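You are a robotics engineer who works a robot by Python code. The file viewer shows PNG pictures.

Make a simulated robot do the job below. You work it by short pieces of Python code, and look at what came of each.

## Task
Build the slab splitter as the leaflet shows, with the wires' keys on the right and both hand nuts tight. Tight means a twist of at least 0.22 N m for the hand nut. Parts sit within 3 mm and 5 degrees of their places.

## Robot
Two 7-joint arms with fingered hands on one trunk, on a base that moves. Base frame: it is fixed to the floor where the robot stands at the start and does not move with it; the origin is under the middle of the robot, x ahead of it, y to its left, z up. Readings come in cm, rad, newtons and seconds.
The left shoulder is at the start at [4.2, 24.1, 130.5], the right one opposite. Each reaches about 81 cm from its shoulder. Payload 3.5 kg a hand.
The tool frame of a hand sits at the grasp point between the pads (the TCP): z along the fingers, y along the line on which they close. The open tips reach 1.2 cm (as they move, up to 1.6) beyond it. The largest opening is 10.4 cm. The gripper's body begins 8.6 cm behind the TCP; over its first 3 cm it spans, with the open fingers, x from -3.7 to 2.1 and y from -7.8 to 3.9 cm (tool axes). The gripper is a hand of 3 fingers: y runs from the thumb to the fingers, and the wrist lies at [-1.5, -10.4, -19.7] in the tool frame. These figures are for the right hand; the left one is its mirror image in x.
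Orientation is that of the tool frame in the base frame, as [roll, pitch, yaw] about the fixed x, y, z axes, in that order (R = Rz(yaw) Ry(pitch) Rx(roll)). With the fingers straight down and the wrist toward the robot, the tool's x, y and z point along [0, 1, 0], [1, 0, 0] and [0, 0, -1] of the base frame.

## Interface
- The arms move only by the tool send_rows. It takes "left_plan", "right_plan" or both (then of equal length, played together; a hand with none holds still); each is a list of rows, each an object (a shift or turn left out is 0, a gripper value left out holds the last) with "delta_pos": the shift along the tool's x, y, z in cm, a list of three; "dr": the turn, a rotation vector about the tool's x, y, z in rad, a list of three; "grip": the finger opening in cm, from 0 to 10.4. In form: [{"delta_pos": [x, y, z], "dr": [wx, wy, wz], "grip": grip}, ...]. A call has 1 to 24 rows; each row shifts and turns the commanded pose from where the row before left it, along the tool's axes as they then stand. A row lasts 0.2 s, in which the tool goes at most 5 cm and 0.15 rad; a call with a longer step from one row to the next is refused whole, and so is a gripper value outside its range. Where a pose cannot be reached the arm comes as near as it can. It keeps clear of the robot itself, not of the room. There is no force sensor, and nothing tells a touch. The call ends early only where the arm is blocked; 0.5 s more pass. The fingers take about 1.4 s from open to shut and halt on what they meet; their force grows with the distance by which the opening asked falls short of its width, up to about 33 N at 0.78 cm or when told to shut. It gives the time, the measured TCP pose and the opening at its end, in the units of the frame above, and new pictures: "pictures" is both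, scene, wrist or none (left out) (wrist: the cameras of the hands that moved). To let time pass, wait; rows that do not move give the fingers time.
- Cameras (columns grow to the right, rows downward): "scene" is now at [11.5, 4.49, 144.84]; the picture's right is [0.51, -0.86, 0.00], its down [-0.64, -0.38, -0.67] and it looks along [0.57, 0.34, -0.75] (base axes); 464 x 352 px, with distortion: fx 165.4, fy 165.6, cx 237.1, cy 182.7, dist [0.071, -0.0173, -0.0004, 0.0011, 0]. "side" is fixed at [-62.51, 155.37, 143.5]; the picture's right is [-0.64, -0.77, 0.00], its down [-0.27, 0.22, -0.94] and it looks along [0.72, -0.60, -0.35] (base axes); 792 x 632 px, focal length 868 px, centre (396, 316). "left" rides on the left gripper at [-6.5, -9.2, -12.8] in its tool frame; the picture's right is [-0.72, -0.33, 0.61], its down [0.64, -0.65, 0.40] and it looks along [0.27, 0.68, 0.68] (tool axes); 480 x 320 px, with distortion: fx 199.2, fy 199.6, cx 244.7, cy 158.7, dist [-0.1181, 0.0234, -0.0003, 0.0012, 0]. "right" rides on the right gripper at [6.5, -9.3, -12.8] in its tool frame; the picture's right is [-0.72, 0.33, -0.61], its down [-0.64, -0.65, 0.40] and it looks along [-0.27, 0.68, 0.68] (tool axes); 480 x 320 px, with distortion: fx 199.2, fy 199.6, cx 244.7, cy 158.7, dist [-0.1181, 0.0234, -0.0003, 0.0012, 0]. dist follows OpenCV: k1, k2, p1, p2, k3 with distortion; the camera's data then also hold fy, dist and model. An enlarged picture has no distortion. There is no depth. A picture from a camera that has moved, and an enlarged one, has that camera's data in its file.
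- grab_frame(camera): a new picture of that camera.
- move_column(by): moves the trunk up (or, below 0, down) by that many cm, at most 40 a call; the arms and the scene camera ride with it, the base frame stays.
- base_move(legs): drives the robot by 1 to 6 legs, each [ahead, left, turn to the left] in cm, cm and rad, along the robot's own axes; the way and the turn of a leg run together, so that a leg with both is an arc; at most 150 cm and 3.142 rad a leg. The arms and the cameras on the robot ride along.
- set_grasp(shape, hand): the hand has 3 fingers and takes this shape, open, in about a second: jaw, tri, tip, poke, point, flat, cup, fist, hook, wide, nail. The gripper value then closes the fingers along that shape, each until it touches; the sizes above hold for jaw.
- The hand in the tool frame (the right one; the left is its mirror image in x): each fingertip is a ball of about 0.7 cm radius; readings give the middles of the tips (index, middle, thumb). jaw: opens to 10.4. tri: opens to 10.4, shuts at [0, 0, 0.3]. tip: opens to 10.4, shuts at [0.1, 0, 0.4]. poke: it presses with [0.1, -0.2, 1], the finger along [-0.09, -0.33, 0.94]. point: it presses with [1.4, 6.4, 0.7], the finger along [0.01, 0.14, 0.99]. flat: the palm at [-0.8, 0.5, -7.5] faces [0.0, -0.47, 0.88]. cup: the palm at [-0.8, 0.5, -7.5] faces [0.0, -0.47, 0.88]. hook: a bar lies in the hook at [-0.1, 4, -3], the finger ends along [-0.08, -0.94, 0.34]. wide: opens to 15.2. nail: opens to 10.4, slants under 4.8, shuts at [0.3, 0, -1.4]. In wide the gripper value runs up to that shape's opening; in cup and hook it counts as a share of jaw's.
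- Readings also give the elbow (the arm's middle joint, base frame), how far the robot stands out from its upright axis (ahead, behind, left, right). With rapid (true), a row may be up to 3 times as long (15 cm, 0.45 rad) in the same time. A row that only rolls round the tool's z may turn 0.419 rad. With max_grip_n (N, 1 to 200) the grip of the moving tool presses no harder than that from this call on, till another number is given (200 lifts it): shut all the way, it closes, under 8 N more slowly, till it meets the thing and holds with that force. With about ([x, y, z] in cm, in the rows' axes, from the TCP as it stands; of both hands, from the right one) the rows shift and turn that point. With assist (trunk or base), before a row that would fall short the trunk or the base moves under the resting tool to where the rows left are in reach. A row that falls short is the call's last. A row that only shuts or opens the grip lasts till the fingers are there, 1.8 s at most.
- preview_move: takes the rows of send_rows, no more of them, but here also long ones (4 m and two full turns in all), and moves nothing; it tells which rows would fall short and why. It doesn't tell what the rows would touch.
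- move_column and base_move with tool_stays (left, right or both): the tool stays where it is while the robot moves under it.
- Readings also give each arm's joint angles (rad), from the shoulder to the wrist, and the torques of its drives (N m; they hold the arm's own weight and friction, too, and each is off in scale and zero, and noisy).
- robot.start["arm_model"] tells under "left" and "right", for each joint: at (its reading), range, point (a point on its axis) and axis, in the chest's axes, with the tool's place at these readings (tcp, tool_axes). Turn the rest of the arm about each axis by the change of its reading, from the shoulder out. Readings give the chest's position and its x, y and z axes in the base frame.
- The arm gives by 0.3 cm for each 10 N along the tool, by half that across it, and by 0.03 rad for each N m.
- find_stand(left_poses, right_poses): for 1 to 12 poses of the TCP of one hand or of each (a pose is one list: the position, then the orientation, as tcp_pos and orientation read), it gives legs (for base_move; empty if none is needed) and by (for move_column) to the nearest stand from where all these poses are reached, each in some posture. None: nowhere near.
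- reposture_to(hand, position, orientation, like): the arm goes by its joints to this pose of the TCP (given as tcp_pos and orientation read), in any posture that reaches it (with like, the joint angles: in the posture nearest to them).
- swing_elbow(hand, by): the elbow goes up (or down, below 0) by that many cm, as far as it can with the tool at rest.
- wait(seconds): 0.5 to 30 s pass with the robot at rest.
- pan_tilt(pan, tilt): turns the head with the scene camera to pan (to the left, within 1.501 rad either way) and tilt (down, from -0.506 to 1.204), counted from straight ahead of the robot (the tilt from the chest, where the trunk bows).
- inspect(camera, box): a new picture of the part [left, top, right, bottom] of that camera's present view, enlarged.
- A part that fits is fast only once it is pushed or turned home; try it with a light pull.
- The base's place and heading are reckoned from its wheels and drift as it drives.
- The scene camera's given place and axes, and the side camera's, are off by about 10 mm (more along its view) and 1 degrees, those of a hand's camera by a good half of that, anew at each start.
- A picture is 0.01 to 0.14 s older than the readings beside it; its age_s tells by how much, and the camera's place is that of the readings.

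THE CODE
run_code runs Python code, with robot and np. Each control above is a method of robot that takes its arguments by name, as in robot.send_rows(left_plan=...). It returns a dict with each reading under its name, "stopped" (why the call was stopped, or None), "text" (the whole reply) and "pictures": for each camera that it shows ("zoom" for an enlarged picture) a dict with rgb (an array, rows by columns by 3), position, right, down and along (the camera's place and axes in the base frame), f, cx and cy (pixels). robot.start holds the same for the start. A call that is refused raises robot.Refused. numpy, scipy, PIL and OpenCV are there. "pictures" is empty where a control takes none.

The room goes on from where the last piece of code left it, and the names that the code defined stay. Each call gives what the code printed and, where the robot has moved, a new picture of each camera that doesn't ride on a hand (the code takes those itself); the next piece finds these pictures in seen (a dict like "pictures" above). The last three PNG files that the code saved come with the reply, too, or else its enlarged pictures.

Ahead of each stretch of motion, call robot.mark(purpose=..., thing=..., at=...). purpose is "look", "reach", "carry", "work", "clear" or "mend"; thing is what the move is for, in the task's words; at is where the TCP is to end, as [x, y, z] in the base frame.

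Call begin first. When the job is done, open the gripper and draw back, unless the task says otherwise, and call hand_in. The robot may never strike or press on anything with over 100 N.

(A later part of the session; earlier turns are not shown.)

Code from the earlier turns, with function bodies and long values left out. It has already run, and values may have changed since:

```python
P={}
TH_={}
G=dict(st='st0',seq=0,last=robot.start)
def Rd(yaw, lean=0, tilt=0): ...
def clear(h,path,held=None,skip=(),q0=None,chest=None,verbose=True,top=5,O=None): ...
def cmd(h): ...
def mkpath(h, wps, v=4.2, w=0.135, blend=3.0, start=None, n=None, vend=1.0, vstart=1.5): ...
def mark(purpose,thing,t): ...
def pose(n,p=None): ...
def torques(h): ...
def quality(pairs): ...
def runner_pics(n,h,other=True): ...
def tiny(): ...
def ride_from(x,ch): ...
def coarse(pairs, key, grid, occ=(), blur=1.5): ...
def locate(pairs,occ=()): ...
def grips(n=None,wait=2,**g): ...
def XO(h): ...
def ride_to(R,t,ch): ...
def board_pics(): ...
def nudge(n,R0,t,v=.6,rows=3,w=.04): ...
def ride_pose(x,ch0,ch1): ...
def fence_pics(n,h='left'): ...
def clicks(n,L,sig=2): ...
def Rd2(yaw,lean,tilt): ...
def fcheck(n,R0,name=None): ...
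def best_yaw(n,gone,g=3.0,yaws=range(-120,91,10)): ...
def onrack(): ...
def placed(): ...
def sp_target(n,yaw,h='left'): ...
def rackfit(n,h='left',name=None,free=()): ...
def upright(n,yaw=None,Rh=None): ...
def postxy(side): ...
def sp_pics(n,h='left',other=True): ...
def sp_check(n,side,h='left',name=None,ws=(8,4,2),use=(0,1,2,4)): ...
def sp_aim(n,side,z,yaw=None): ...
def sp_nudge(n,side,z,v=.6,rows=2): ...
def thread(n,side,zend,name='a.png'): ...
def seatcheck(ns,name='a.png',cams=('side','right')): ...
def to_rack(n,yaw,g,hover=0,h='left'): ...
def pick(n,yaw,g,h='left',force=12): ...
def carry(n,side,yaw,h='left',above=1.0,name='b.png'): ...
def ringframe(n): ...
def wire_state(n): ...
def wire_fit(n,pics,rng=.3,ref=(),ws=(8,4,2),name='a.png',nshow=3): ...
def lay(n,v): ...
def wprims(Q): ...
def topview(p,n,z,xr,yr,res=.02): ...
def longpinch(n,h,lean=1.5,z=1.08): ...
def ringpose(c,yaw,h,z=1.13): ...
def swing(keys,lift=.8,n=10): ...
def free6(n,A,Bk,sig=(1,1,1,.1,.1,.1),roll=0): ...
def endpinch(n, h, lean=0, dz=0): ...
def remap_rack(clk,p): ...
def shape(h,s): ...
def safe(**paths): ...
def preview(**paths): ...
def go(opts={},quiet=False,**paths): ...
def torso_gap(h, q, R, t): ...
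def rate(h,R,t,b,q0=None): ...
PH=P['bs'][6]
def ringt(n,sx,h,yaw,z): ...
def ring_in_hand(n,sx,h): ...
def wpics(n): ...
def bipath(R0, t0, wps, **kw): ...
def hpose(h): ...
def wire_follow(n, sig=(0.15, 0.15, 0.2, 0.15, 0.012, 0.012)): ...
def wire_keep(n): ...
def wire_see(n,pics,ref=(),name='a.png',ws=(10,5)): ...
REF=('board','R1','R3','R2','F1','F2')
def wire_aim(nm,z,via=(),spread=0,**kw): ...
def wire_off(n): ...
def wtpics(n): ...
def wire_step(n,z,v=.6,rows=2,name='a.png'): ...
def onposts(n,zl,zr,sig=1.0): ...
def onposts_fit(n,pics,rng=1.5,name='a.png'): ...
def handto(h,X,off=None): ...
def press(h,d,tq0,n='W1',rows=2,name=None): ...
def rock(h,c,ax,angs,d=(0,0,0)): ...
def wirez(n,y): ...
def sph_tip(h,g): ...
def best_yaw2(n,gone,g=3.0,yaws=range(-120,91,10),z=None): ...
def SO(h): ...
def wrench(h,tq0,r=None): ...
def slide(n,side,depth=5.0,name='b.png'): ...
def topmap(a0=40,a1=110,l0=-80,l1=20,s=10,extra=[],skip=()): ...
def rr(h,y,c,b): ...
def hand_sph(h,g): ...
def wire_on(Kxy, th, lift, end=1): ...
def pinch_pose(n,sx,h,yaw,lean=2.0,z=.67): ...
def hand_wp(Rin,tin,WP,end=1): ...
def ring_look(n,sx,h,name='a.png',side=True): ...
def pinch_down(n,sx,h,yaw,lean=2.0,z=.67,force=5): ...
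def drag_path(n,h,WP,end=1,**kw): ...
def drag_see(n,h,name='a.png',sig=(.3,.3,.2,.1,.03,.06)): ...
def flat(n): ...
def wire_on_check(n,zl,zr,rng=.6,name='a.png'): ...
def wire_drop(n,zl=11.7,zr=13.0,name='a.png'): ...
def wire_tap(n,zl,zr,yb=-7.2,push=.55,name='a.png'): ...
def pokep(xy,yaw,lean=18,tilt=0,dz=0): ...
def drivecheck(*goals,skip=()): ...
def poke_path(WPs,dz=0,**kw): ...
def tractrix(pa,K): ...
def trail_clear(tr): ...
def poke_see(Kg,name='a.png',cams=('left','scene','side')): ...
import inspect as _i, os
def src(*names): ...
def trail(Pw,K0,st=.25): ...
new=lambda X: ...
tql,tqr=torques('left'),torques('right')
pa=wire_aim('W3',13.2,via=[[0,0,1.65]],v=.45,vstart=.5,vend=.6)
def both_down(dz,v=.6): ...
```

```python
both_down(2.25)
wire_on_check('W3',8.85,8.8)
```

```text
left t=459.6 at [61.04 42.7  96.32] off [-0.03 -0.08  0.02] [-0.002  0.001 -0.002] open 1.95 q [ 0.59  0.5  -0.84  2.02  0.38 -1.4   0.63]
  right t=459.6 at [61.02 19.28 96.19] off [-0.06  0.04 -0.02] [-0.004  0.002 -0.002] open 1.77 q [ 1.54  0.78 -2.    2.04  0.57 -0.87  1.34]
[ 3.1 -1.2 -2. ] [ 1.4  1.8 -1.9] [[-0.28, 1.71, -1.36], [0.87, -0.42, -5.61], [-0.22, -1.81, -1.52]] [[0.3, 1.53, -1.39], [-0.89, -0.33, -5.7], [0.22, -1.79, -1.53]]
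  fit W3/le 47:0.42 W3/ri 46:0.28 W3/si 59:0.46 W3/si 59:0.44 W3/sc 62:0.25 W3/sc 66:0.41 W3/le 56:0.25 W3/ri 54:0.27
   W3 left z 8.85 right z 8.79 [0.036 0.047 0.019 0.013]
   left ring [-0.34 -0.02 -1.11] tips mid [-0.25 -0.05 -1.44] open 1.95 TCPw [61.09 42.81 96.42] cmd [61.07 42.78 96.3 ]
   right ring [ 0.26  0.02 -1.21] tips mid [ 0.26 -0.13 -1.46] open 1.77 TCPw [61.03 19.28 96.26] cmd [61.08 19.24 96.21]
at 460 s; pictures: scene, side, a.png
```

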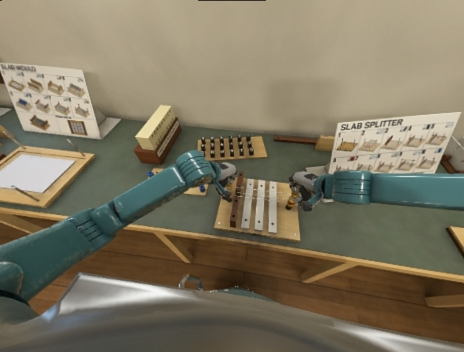

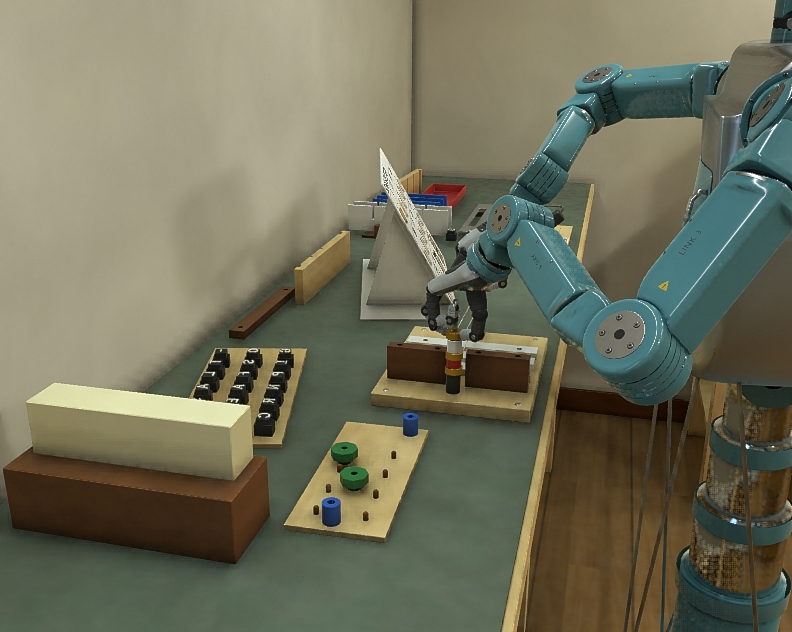

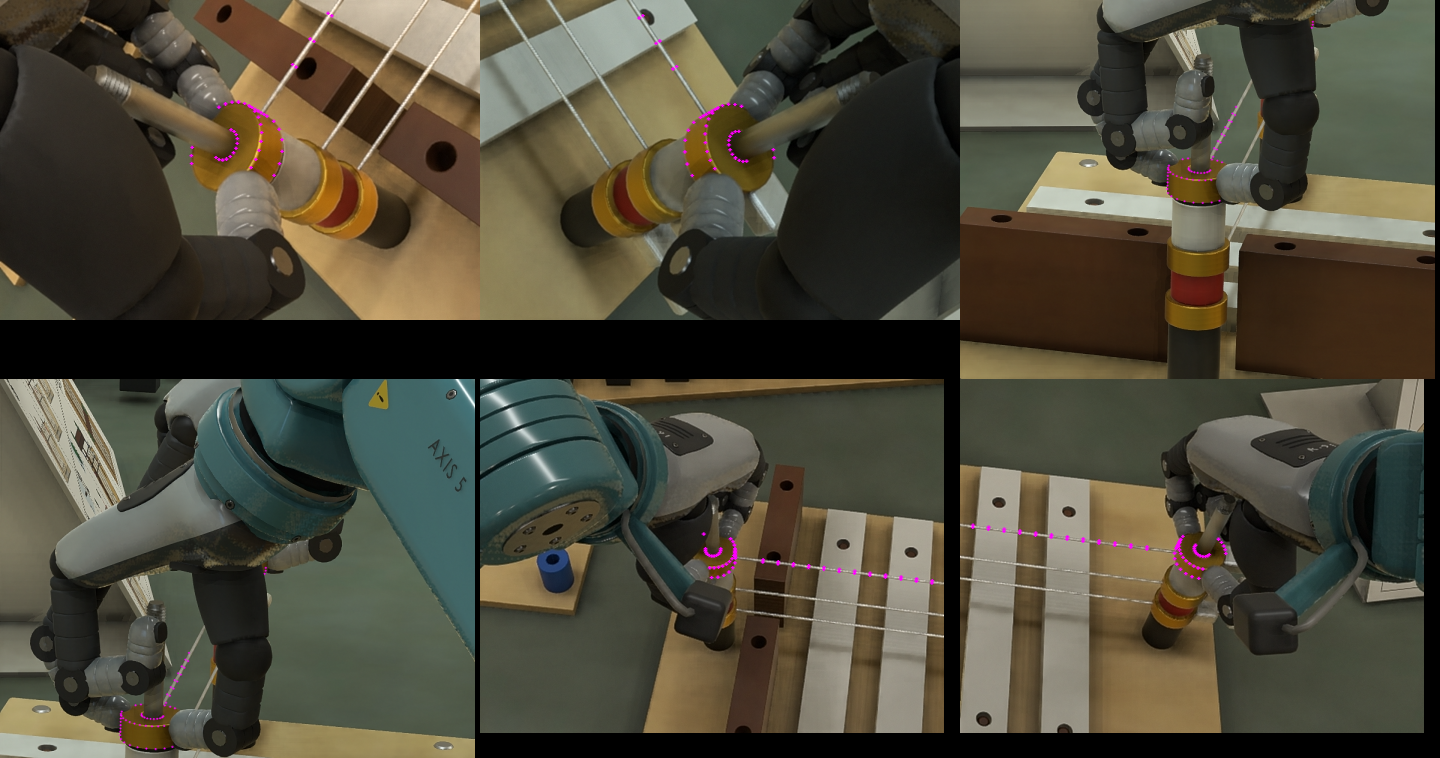

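```python
both_down(.25)
mark('clear','wire',cmd('left')[1]+[0,0,7.5]); grips(None,wait=0,left=3.4,right=3.4)
onposts('W3',8.6,8.6); onposts_fit('W3',wtpics('W3'),.3)
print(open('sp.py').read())
```

```text
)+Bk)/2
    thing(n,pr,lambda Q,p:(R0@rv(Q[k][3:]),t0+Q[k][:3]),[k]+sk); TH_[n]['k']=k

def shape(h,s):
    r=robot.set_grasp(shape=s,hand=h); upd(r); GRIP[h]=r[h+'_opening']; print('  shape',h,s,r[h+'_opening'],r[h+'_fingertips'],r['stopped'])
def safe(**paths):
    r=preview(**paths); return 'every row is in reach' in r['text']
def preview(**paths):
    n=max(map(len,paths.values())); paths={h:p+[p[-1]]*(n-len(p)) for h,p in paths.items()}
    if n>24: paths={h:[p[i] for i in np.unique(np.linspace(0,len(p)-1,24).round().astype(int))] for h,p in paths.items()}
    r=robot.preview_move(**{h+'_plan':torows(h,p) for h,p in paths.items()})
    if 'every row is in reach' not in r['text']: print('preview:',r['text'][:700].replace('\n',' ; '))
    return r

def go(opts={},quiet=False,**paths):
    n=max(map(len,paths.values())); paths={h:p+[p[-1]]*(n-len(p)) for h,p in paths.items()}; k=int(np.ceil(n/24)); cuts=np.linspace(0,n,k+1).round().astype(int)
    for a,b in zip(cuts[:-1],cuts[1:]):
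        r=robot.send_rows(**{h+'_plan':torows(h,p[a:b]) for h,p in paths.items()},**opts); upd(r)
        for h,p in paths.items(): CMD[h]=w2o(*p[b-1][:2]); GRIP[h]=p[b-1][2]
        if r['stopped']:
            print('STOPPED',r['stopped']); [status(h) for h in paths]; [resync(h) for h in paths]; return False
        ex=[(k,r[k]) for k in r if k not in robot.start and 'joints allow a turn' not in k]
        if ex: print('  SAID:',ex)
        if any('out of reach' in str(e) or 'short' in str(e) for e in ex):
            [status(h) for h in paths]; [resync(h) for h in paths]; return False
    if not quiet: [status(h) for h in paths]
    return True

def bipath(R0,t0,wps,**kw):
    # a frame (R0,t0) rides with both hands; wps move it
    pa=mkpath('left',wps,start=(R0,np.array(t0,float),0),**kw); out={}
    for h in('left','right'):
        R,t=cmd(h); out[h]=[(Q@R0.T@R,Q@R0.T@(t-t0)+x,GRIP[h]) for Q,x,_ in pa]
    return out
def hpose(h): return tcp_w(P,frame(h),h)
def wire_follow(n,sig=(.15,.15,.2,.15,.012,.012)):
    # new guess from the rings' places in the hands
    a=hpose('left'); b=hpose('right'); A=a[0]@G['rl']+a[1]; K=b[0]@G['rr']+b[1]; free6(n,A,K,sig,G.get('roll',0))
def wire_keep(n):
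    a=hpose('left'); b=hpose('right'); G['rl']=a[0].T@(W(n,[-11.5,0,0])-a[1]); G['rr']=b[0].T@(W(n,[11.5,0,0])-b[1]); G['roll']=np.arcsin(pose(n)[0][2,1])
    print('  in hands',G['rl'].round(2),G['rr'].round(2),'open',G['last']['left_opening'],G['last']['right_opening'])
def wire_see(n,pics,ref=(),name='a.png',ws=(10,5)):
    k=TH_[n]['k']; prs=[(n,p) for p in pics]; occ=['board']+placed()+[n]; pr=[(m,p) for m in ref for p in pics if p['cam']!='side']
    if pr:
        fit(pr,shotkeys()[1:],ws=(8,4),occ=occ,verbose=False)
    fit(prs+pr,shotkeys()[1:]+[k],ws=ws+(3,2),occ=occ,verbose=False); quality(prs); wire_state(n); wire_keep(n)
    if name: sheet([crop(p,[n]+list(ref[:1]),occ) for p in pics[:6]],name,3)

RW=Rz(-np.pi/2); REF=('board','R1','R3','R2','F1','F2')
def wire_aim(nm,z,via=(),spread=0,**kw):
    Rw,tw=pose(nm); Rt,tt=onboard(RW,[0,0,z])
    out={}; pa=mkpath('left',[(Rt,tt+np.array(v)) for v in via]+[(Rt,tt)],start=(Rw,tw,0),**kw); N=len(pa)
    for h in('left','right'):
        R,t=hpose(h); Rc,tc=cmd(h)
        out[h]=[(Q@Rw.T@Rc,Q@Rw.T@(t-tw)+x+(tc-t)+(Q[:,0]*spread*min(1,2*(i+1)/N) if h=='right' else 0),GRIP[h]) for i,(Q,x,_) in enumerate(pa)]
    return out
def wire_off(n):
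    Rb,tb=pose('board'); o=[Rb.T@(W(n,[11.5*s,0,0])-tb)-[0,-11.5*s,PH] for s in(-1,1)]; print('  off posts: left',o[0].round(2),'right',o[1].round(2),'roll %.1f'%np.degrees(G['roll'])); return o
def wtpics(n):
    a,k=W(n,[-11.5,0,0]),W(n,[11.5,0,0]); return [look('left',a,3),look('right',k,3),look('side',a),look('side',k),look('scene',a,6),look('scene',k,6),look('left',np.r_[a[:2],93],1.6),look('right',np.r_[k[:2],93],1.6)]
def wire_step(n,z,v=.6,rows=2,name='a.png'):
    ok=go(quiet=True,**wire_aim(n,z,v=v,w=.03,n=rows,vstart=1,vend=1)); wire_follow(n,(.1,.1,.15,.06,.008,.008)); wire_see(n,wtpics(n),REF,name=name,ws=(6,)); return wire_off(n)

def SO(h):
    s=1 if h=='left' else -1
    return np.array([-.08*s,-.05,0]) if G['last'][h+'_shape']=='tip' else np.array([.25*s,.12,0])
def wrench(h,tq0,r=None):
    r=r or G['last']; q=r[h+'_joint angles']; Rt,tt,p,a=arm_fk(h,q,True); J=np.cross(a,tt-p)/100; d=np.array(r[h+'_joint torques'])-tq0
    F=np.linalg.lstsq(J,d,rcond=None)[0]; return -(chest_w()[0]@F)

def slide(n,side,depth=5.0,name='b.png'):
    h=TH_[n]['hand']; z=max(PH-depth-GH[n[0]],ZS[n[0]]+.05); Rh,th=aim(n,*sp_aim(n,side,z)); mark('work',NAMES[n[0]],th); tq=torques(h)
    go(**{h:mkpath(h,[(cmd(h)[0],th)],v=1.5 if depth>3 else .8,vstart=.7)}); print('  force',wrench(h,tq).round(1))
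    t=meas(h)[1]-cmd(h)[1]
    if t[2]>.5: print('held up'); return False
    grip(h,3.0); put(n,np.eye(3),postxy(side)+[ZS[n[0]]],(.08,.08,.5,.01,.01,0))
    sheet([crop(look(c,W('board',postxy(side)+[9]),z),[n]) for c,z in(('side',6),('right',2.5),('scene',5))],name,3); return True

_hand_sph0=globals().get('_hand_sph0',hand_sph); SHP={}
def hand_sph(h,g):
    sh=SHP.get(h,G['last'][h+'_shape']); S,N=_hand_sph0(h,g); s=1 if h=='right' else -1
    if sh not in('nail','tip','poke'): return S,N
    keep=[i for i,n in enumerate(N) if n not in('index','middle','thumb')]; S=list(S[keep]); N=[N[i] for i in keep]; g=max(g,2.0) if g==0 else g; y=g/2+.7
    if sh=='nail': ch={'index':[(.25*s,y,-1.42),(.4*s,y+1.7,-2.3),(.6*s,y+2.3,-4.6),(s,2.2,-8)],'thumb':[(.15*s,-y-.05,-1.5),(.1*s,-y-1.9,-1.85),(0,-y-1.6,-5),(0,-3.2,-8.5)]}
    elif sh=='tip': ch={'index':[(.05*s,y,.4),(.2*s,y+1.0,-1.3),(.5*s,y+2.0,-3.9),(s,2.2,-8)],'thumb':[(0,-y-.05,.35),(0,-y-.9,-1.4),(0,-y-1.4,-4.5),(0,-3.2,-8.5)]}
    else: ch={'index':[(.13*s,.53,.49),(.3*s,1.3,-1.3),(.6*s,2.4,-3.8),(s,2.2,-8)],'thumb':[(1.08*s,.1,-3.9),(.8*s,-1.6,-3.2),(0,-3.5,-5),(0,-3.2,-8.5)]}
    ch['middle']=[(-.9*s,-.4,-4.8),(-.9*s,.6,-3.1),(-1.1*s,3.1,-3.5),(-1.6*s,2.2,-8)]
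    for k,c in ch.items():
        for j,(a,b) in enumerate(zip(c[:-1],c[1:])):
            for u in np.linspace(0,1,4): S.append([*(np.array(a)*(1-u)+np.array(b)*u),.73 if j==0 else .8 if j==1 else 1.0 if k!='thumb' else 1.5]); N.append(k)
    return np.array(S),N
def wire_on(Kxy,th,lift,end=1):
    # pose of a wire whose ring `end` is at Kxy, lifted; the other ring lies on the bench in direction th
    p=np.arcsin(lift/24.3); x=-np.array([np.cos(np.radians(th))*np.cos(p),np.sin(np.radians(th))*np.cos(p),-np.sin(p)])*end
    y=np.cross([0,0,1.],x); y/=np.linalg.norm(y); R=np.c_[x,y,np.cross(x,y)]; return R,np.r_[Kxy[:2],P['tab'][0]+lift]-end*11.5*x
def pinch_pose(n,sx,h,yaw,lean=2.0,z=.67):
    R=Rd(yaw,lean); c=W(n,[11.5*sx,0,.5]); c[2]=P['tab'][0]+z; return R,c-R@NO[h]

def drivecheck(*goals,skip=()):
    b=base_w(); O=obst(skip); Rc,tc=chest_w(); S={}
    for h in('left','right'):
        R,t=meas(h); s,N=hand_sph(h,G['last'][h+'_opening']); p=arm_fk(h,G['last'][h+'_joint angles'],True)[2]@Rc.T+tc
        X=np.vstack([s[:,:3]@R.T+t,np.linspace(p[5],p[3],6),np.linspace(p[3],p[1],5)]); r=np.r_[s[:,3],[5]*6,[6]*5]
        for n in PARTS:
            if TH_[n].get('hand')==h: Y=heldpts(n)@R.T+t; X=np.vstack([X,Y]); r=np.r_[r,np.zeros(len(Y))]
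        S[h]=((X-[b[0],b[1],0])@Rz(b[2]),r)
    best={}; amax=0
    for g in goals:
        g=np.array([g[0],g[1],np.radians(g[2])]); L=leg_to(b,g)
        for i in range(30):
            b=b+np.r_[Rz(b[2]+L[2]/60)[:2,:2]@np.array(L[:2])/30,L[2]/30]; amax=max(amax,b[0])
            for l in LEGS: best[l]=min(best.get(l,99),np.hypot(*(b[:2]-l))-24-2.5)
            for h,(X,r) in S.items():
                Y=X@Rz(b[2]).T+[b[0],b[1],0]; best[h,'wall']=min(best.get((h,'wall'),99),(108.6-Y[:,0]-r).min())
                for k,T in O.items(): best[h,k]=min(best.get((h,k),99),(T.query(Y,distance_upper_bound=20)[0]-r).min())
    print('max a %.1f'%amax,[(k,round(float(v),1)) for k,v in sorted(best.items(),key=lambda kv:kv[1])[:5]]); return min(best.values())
at 462 s; pictures: scene, side, a.png
```

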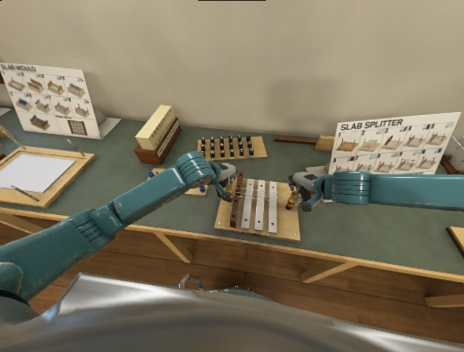

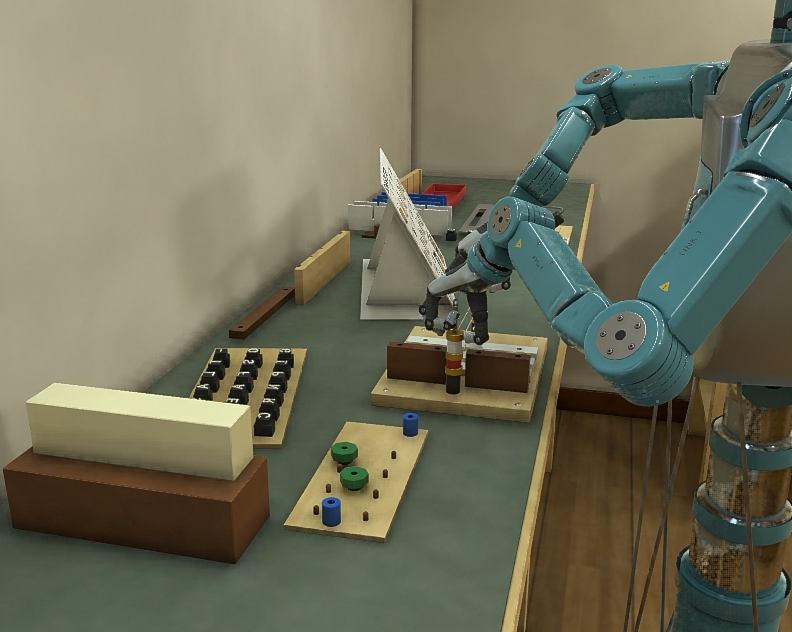

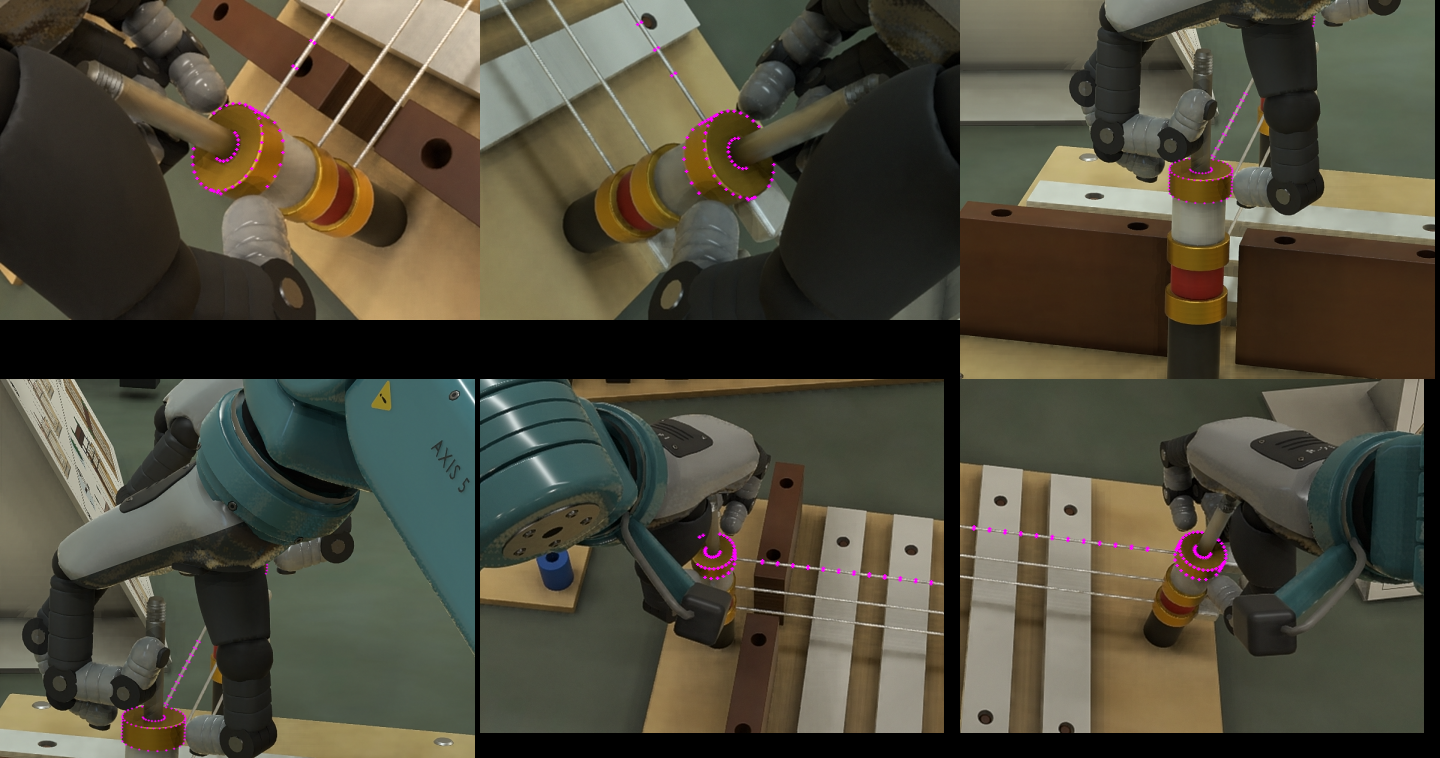

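```python
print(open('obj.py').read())
for n in ['B1','T','N1','N2']: print(n,TH_[n]['prims'](P),pose(n))
print(TH_['board']['prims'](P))
```

```text
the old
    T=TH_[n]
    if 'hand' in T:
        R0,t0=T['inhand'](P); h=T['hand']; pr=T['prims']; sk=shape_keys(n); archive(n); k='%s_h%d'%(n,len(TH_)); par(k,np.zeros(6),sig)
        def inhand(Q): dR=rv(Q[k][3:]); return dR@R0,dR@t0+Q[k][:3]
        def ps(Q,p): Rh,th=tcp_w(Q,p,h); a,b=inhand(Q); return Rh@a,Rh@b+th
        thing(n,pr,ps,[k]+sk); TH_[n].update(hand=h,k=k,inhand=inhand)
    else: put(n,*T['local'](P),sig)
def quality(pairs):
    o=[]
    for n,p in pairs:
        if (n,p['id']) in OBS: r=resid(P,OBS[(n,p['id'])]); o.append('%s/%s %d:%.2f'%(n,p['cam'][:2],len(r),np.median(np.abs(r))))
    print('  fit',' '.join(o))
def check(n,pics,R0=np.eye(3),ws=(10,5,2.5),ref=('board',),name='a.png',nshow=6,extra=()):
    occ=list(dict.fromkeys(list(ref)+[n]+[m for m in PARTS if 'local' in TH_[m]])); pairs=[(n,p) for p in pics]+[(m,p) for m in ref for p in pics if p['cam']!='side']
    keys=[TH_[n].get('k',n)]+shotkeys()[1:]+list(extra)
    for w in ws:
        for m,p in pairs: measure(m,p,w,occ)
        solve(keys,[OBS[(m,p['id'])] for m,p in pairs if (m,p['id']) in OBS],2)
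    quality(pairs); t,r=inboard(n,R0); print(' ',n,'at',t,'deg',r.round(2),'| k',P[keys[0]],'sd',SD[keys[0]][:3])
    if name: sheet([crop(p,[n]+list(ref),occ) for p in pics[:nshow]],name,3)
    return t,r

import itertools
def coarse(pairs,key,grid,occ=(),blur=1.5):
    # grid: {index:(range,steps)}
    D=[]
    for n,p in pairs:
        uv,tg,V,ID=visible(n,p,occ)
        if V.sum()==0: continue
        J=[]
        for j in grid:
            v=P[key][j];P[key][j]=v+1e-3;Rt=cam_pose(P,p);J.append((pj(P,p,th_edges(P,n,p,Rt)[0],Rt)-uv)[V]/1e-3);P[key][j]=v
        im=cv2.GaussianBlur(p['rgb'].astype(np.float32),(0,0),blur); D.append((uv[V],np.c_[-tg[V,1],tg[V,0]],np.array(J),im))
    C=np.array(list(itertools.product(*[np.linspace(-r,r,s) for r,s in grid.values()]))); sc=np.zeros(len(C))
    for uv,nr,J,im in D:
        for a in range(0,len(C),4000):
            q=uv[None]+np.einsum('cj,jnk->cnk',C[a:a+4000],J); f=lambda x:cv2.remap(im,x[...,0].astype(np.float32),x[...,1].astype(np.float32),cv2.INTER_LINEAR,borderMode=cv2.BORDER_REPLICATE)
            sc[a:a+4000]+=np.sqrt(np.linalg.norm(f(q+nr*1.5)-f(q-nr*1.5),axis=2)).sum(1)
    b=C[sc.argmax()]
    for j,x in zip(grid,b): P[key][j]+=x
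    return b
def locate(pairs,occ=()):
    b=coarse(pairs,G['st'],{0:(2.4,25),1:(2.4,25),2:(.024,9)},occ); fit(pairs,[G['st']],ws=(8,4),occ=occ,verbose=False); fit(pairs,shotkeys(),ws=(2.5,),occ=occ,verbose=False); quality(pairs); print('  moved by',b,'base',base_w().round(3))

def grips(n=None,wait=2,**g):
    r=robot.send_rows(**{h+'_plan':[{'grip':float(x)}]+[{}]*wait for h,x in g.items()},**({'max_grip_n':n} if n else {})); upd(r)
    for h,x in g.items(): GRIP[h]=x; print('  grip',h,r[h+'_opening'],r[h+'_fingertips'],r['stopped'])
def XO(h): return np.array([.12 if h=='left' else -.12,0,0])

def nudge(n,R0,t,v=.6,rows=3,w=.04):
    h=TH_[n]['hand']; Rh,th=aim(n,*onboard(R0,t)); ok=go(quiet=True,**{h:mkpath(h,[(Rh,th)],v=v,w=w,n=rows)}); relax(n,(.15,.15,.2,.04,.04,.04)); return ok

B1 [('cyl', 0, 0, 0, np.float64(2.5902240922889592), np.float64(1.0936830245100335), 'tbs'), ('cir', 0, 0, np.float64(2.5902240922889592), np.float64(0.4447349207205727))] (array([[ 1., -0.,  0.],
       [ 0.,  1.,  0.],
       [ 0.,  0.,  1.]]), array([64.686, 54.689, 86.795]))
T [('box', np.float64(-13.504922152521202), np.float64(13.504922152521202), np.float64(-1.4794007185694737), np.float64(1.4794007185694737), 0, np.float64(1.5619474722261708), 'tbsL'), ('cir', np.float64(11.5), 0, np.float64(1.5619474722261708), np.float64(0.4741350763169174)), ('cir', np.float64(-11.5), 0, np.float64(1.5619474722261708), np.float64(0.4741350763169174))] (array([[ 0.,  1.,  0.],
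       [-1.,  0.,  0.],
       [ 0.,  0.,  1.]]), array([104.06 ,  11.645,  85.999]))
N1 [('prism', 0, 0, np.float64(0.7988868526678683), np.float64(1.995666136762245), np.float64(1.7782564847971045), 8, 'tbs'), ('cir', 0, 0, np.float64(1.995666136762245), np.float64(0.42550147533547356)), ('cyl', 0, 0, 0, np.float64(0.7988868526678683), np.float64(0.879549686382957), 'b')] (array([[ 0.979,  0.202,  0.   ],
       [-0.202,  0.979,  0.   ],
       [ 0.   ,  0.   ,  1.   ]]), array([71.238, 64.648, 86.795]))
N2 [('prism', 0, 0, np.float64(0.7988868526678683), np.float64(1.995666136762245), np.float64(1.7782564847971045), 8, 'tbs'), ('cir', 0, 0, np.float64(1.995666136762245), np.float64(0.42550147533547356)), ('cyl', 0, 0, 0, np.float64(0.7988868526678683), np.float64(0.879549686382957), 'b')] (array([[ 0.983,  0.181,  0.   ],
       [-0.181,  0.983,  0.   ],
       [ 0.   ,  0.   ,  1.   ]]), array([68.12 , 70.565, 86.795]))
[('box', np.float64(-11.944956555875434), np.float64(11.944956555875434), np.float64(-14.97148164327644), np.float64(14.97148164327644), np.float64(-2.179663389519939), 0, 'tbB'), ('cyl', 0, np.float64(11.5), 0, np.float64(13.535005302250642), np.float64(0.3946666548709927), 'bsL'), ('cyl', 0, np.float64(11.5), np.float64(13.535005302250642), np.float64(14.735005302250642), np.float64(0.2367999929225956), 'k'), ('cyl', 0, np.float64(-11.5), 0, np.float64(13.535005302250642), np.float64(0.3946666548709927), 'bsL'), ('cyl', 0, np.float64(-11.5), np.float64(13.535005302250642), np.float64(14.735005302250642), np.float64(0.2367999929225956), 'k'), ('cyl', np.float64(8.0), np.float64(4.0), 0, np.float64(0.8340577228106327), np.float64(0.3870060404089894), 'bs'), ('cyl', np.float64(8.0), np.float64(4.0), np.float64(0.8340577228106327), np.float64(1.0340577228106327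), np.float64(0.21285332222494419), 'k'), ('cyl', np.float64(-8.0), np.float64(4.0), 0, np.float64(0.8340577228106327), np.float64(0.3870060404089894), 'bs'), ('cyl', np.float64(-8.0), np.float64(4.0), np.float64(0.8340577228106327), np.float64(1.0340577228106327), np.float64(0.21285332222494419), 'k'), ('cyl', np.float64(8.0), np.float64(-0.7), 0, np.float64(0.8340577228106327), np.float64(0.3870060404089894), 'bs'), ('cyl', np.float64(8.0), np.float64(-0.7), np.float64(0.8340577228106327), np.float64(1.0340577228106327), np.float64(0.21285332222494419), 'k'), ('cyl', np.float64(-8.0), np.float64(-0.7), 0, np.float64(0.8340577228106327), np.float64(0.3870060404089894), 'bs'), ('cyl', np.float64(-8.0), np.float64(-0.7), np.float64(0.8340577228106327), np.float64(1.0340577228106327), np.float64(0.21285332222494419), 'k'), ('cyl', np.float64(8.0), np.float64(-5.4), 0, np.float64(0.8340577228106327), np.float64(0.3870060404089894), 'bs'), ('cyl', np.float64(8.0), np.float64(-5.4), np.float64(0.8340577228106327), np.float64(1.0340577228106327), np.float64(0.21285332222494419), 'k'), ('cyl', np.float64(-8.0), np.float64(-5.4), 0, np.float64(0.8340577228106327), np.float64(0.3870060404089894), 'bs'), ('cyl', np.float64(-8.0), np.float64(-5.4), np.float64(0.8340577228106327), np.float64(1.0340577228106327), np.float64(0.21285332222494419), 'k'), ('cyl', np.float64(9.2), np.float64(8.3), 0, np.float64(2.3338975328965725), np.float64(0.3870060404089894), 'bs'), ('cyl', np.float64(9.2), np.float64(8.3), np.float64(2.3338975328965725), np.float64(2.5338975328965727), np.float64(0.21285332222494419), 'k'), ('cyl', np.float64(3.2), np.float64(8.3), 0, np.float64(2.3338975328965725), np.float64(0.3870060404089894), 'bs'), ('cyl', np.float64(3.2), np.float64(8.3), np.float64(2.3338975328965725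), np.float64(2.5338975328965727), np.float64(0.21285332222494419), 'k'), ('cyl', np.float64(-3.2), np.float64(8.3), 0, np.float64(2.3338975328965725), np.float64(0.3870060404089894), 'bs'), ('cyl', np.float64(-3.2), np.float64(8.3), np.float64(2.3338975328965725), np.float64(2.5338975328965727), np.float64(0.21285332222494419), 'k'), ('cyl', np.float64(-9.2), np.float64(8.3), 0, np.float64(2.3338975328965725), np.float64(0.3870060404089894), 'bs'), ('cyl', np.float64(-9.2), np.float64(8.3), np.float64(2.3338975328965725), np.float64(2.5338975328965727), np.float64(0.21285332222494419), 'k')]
at 462 s; pictures: none, as the robot has not moved
```

```python
OCC=['board']+placed(); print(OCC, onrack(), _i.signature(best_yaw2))
for n,gone in(('B1',[]),('B2',['B1'])): print(n,best_yaw2(n,gone,2.9))
t0=cmd('left')[1]; t1=cmd('right')[1]
pl=mkpath('left',[(None,t0+[0,.15,4],None,2.5),(None,t0+[0,.3,8.5],None,3.5),(Rd(-25),[62,52,103])],blend=1.2)
pr=mkpath('right',[(None,t1+[0,-.15,4],None,2.5),(None,t1+[0,-.3,8.8],None,3.5),(Rd(50),[54,5,108]),(Rd(62),[51,-5,108])],blend=1.2)
clear('left',pl); clear('right',pr); print(len(pl),len(pr),safe(left=pl,right=pr))
```

```text
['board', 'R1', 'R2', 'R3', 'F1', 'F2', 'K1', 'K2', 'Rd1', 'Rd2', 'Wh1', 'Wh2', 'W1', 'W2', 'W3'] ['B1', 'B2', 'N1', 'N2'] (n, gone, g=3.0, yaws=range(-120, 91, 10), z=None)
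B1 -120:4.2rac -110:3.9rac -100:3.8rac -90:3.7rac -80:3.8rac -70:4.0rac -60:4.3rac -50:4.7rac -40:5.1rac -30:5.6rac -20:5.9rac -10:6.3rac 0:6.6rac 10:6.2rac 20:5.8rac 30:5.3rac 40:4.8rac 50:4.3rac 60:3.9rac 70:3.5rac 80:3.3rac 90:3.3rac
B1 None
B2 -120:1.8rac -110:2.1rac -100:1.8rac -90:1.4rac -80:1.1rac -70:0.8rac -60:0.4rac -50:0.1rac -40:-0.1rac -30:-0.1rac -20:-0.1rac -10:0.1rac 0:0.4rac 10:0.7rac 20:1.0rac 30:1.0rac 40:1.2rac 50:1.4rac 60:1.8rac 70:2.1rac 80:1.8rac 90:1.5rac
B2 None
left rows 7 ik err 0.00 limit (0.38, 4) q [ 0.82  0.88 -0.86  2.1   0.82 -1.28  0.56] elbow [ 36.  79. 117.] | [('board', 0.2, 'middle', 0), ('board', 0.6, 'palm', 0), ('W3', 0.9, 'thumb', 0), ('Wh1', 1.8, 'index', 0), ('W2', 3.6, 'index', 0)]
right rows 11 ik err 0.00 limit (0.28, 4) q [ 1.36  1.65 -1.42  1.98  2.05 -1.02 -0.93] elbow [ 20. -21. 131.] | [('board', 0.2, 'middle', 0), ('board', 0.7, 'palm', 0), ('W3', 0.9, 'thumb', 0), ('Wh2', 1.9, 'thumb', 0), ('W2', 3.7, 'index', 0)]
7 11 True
at 462 s; pictures: scene, side
```

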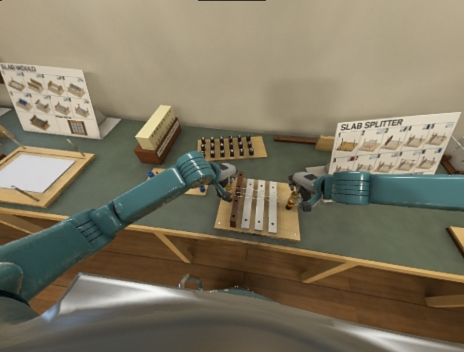

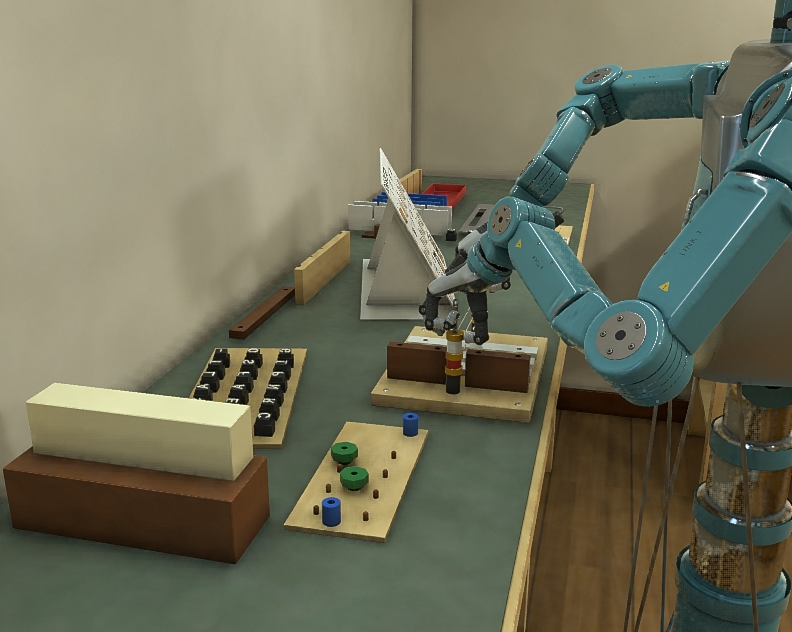

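```python
pl=mkpath('left',[(None,t0+[0,.15,4],None,2.5),(None,t0+[0,.3,8.5],None,3.5),(Rd(-25),[63,53,103])],blend=1.2)
mark('clear','wire',pl[-1][1])
if go(left=pl,right=pr):
    shape('left','tip')
    best_yaw2('B1',[],2.9); best_yaw2('B2',['B1'],2.9)
    Rg,Xg=sp_target('B1',-25)
    pa=mkpath('left',[(Rg,Xg+[0,0,6],2.9),(Rg,Xg+[0,0,2.4],2.9,2)],blend=2); clear('left',pa,skip=['B1'])
    if safe(left=pa):
        mark('reach','blue spacer',Xg); go(left=pa); rackfit('B1',name='a.png',free=['B1']); print(pose('B1')[1])
```

```text
left t=464.2 at [ 62.71  53.06 103.25] off [-0.29  0.06  0.25] [-0.002 -0.001  0.002] open 3.39 q [ 0.64  0.75 -0.58  2.07  0.78 -1.4   0.38]
  right t=464.2 at [ 50.97  -5.18 108.07] off [-0.03 -0.18  0.07] [ 0.001 -0.002 -0.002] open 3.42 q [ 1.98  1.66 -1.99  1.98  2.01 -1.08 -0.91]
  shape left tip 9.95 [[0.01, 5.45, 0.4], [0.94, -0.48, -4.67], [-0.12, -5.83, 0.17]] None
B1 -120:4.2rac -110:3.9rac -100:3.8rac -90:3.7rac -80:3.8rac -70:4.0rac -60:4.3rac -50:4.7rac -40:5.1rac -30:5.6rac -20:5.9rac -10:6.3rac 0:6.6rac 10:6.2rac 20:5.8rac 30:5.3rac 40:4.8rac 50:4.3rac 60:3.9rac 70:3.5rac 80:3.3rac 90:3.3rac
B2 -120:1.8rac -110:2.1rac -100:1.8rac -90:1.4rac -80:1.1rac -70:0.8rac -60:0.4rac -50:0.1rac -40:-0.1rac -30:-0.1rac -20:-0.1rac -10:0.1rac 0:0.4rac 10:0.7rac 20:1.0rac 30:1.0rac 40:1.2rac 50:1.4rac 60:1.8rac 70:2.1rac 80:1.8rac 90:1.5rac
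left rows 6 ik err 0.00 limit (0.48, 4) q [ 0.54  0.75 -0.74  1.79  0.69 -1.02  0.29] elbow [ 33.  76. 111.] | [('rack', 3.3, 'index', 5), ('table', 4.1, 'index', 5), ('rackpegs', 6.4, 'thumb', 5), ('board', 7.5, 'index', 5)]
  left t=466.8 at [64.7  54.67 91.28] off [-0.07 -0.07  0.04] [-0.002 -0.003  0.002] open 3.17 q [ 0.48  0.7  -0.64  1.79  0.66 -1.06  0.24]
  fit B1/le 64:0.13 B1/si 76:0.21
[64.688 54.655 86.795]
at 467 s; pictures: scene, side, a.png
```

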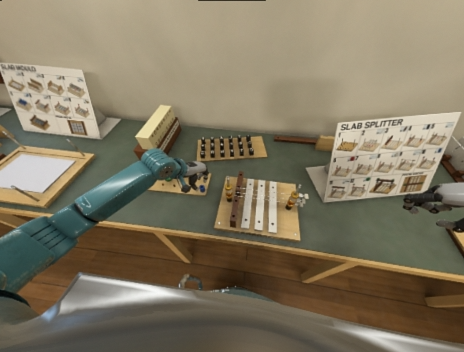

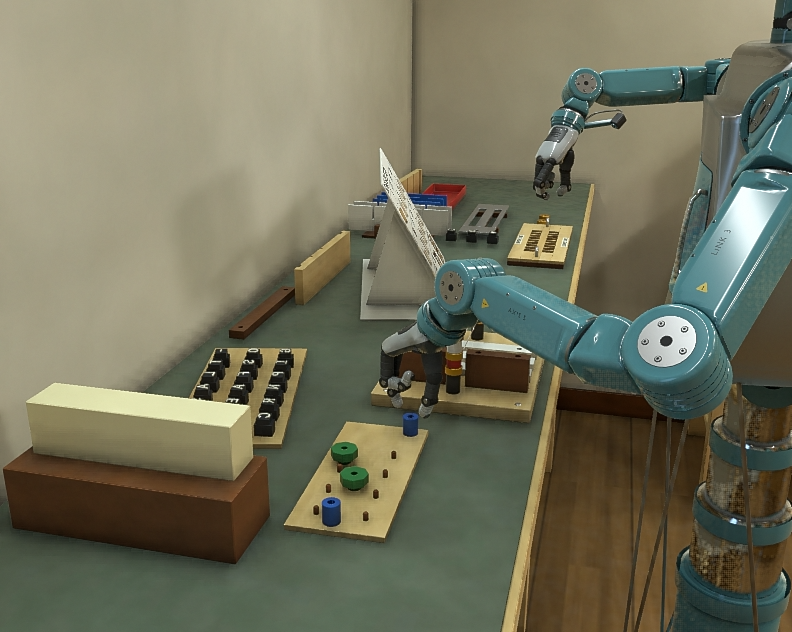

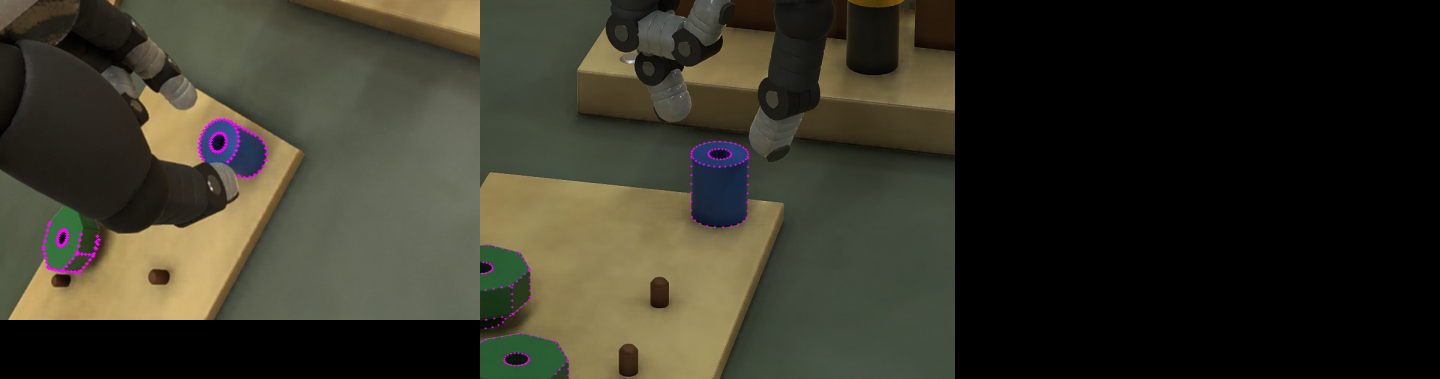

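```python
pick('B1',-25,2.9,force=8)
if G['last']['left_opening']>1.5: print(carry('B1',-1,-30))
```

```text
left t=467.8 at [64.66 54.66 88.87] off [-0.12 -0.1   0.1 ] [ 0.005 -0.004  0.003] open 2.84 q [ 0.46  0.68 -0.66  1.73  0.64 -1.    0.21]
  grip left 1.81 [[-0.03, 1.62, 0.43], [0.95, -0.3, -5.46], [0.0, -1.51, 0.34]] None
left rows 15 ik err 0.00 limit (0.37, 2) q [ 1.36 -0.03 -1.45  1.56  0.74 -1.37  1.05] elbow [ 49.  54. 123.] | [('board', 1.3, 'HELD', 14), ('rack', 1.4, 'HELD', 0), ('table', 2.2, 'HELD', 0), ('board', 2.3, 'index', 14), ('rack', 2.4, 'index', 0)]
  left t=473.0 at [ 60.73  19.48 106.17] off [-0.12 -0.02  0.15] [ 0.001 -0.     0.003] open 1.87 q [ 1.22 -0.06 -1.28  1.56  0.61 -1.48  0.93]
  fit B1/le 55:0.16 B1/si 63:0.20 B1/ri 64:0.28 B1/le 55:0.19 board/le 28:0.14 board/ri 28:0.23 board/le 51:0.13
  B1 off the post [-0.05 -0.15 15.99] tilt [ 1.4 -1.8] k [-0.111  0.075 -0.152  0.035  0.012  0.   ] sd [0.01  0.015 0.018]
True
at 473 s; pictures: scene, side, b.png
```

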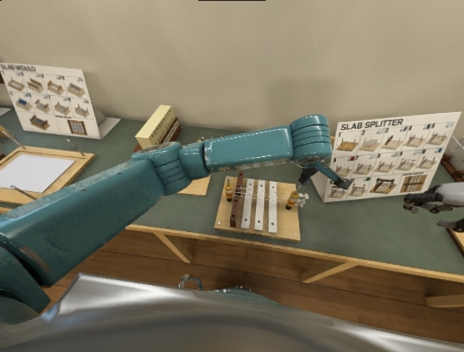

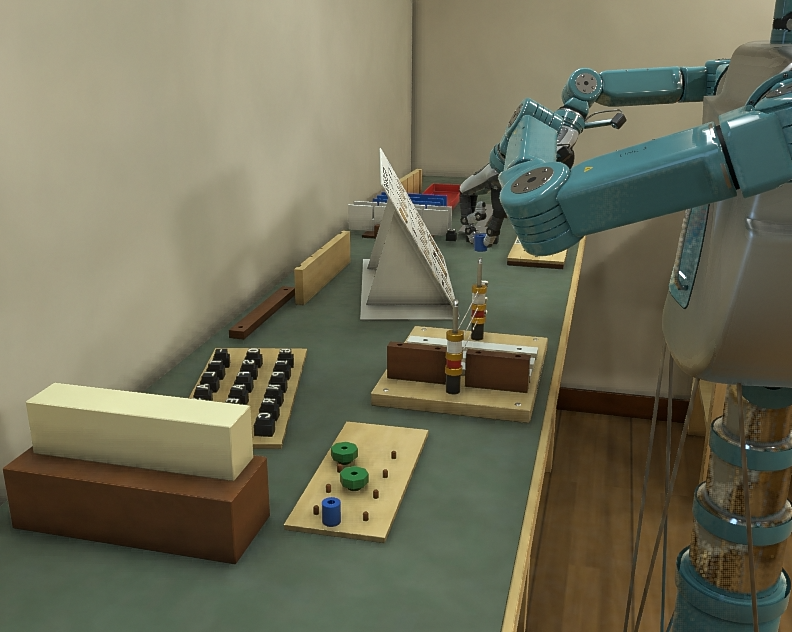

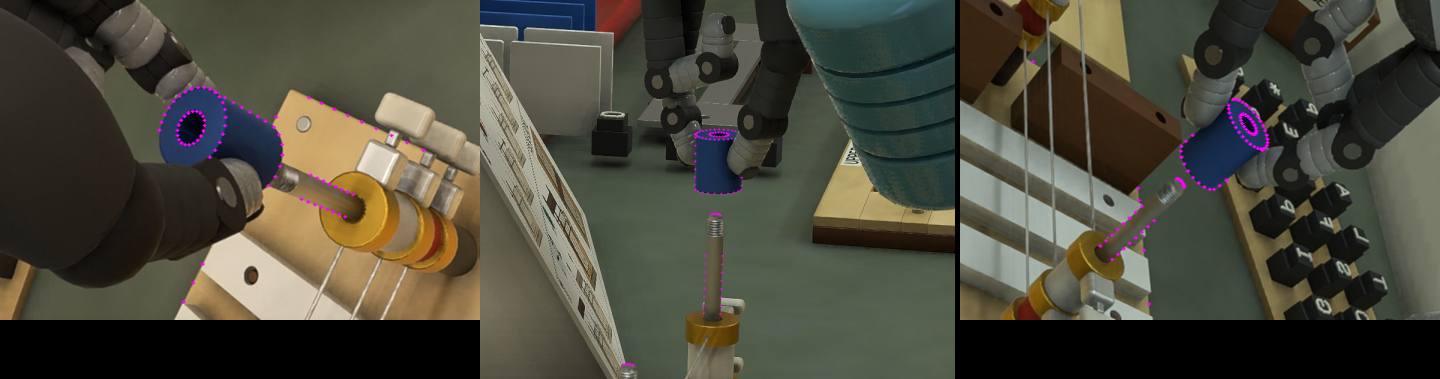

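```python
if thread('B1',-1,9.7):
    if slide('B1',-1,3.0): seatcheck(['B1'],None,cams=('scene','right'))
```

```text
fit B1/le 55:0.14 B1/si 62:0.30 B1/ri 66:0.40 B1/le 55:0.15 board/le 27:0.13 board/ri 21:0.25 board/le 55:0.16
  B1 off the post [-0.02  0.1  15.04] tilt [-0.  -0.2] k [ 0.011 -0.029 -0.002 -0.002  0.005  0.   ] sd [0.009 0.014 0.017]
  fit B1/le 55:0.21 B1/si 62:0.23 B1/ri 66:0.33 B1/le 55:0.22 board/le 25:0.14 board/ri 21:0.35 board/le 53:0.18
  B1 off the post [-0.04  0.03 14.17] tilt [-0.   0.4] k [-0.001 -0.009 -0.004 -0.002 -0.003  0.   ] sd [0.009 0.014 0.017]
  left t=476.0 at [60.86 19.65 99.82] off [-0.05  0.07  0.11] [-0.002  0.004  0.002] open 1.83 q [ 1.14 -0.01 -1.4   1.54  0.52 -1.31  1.  ]
  force [ 0.8 -0.4  0.5]
  grip left 2.98 [[0.02, 2.16, 0.42], [0.82, -0.42, -4.9], [0.03, -2.17, 0.31]] None
  fit B1/sc 10:0.15 B1/ri 63:0.35
   B1 [  0.02  -11.439   9.599]
at 478 s; pictures: scene, side, a.png, b.png
```

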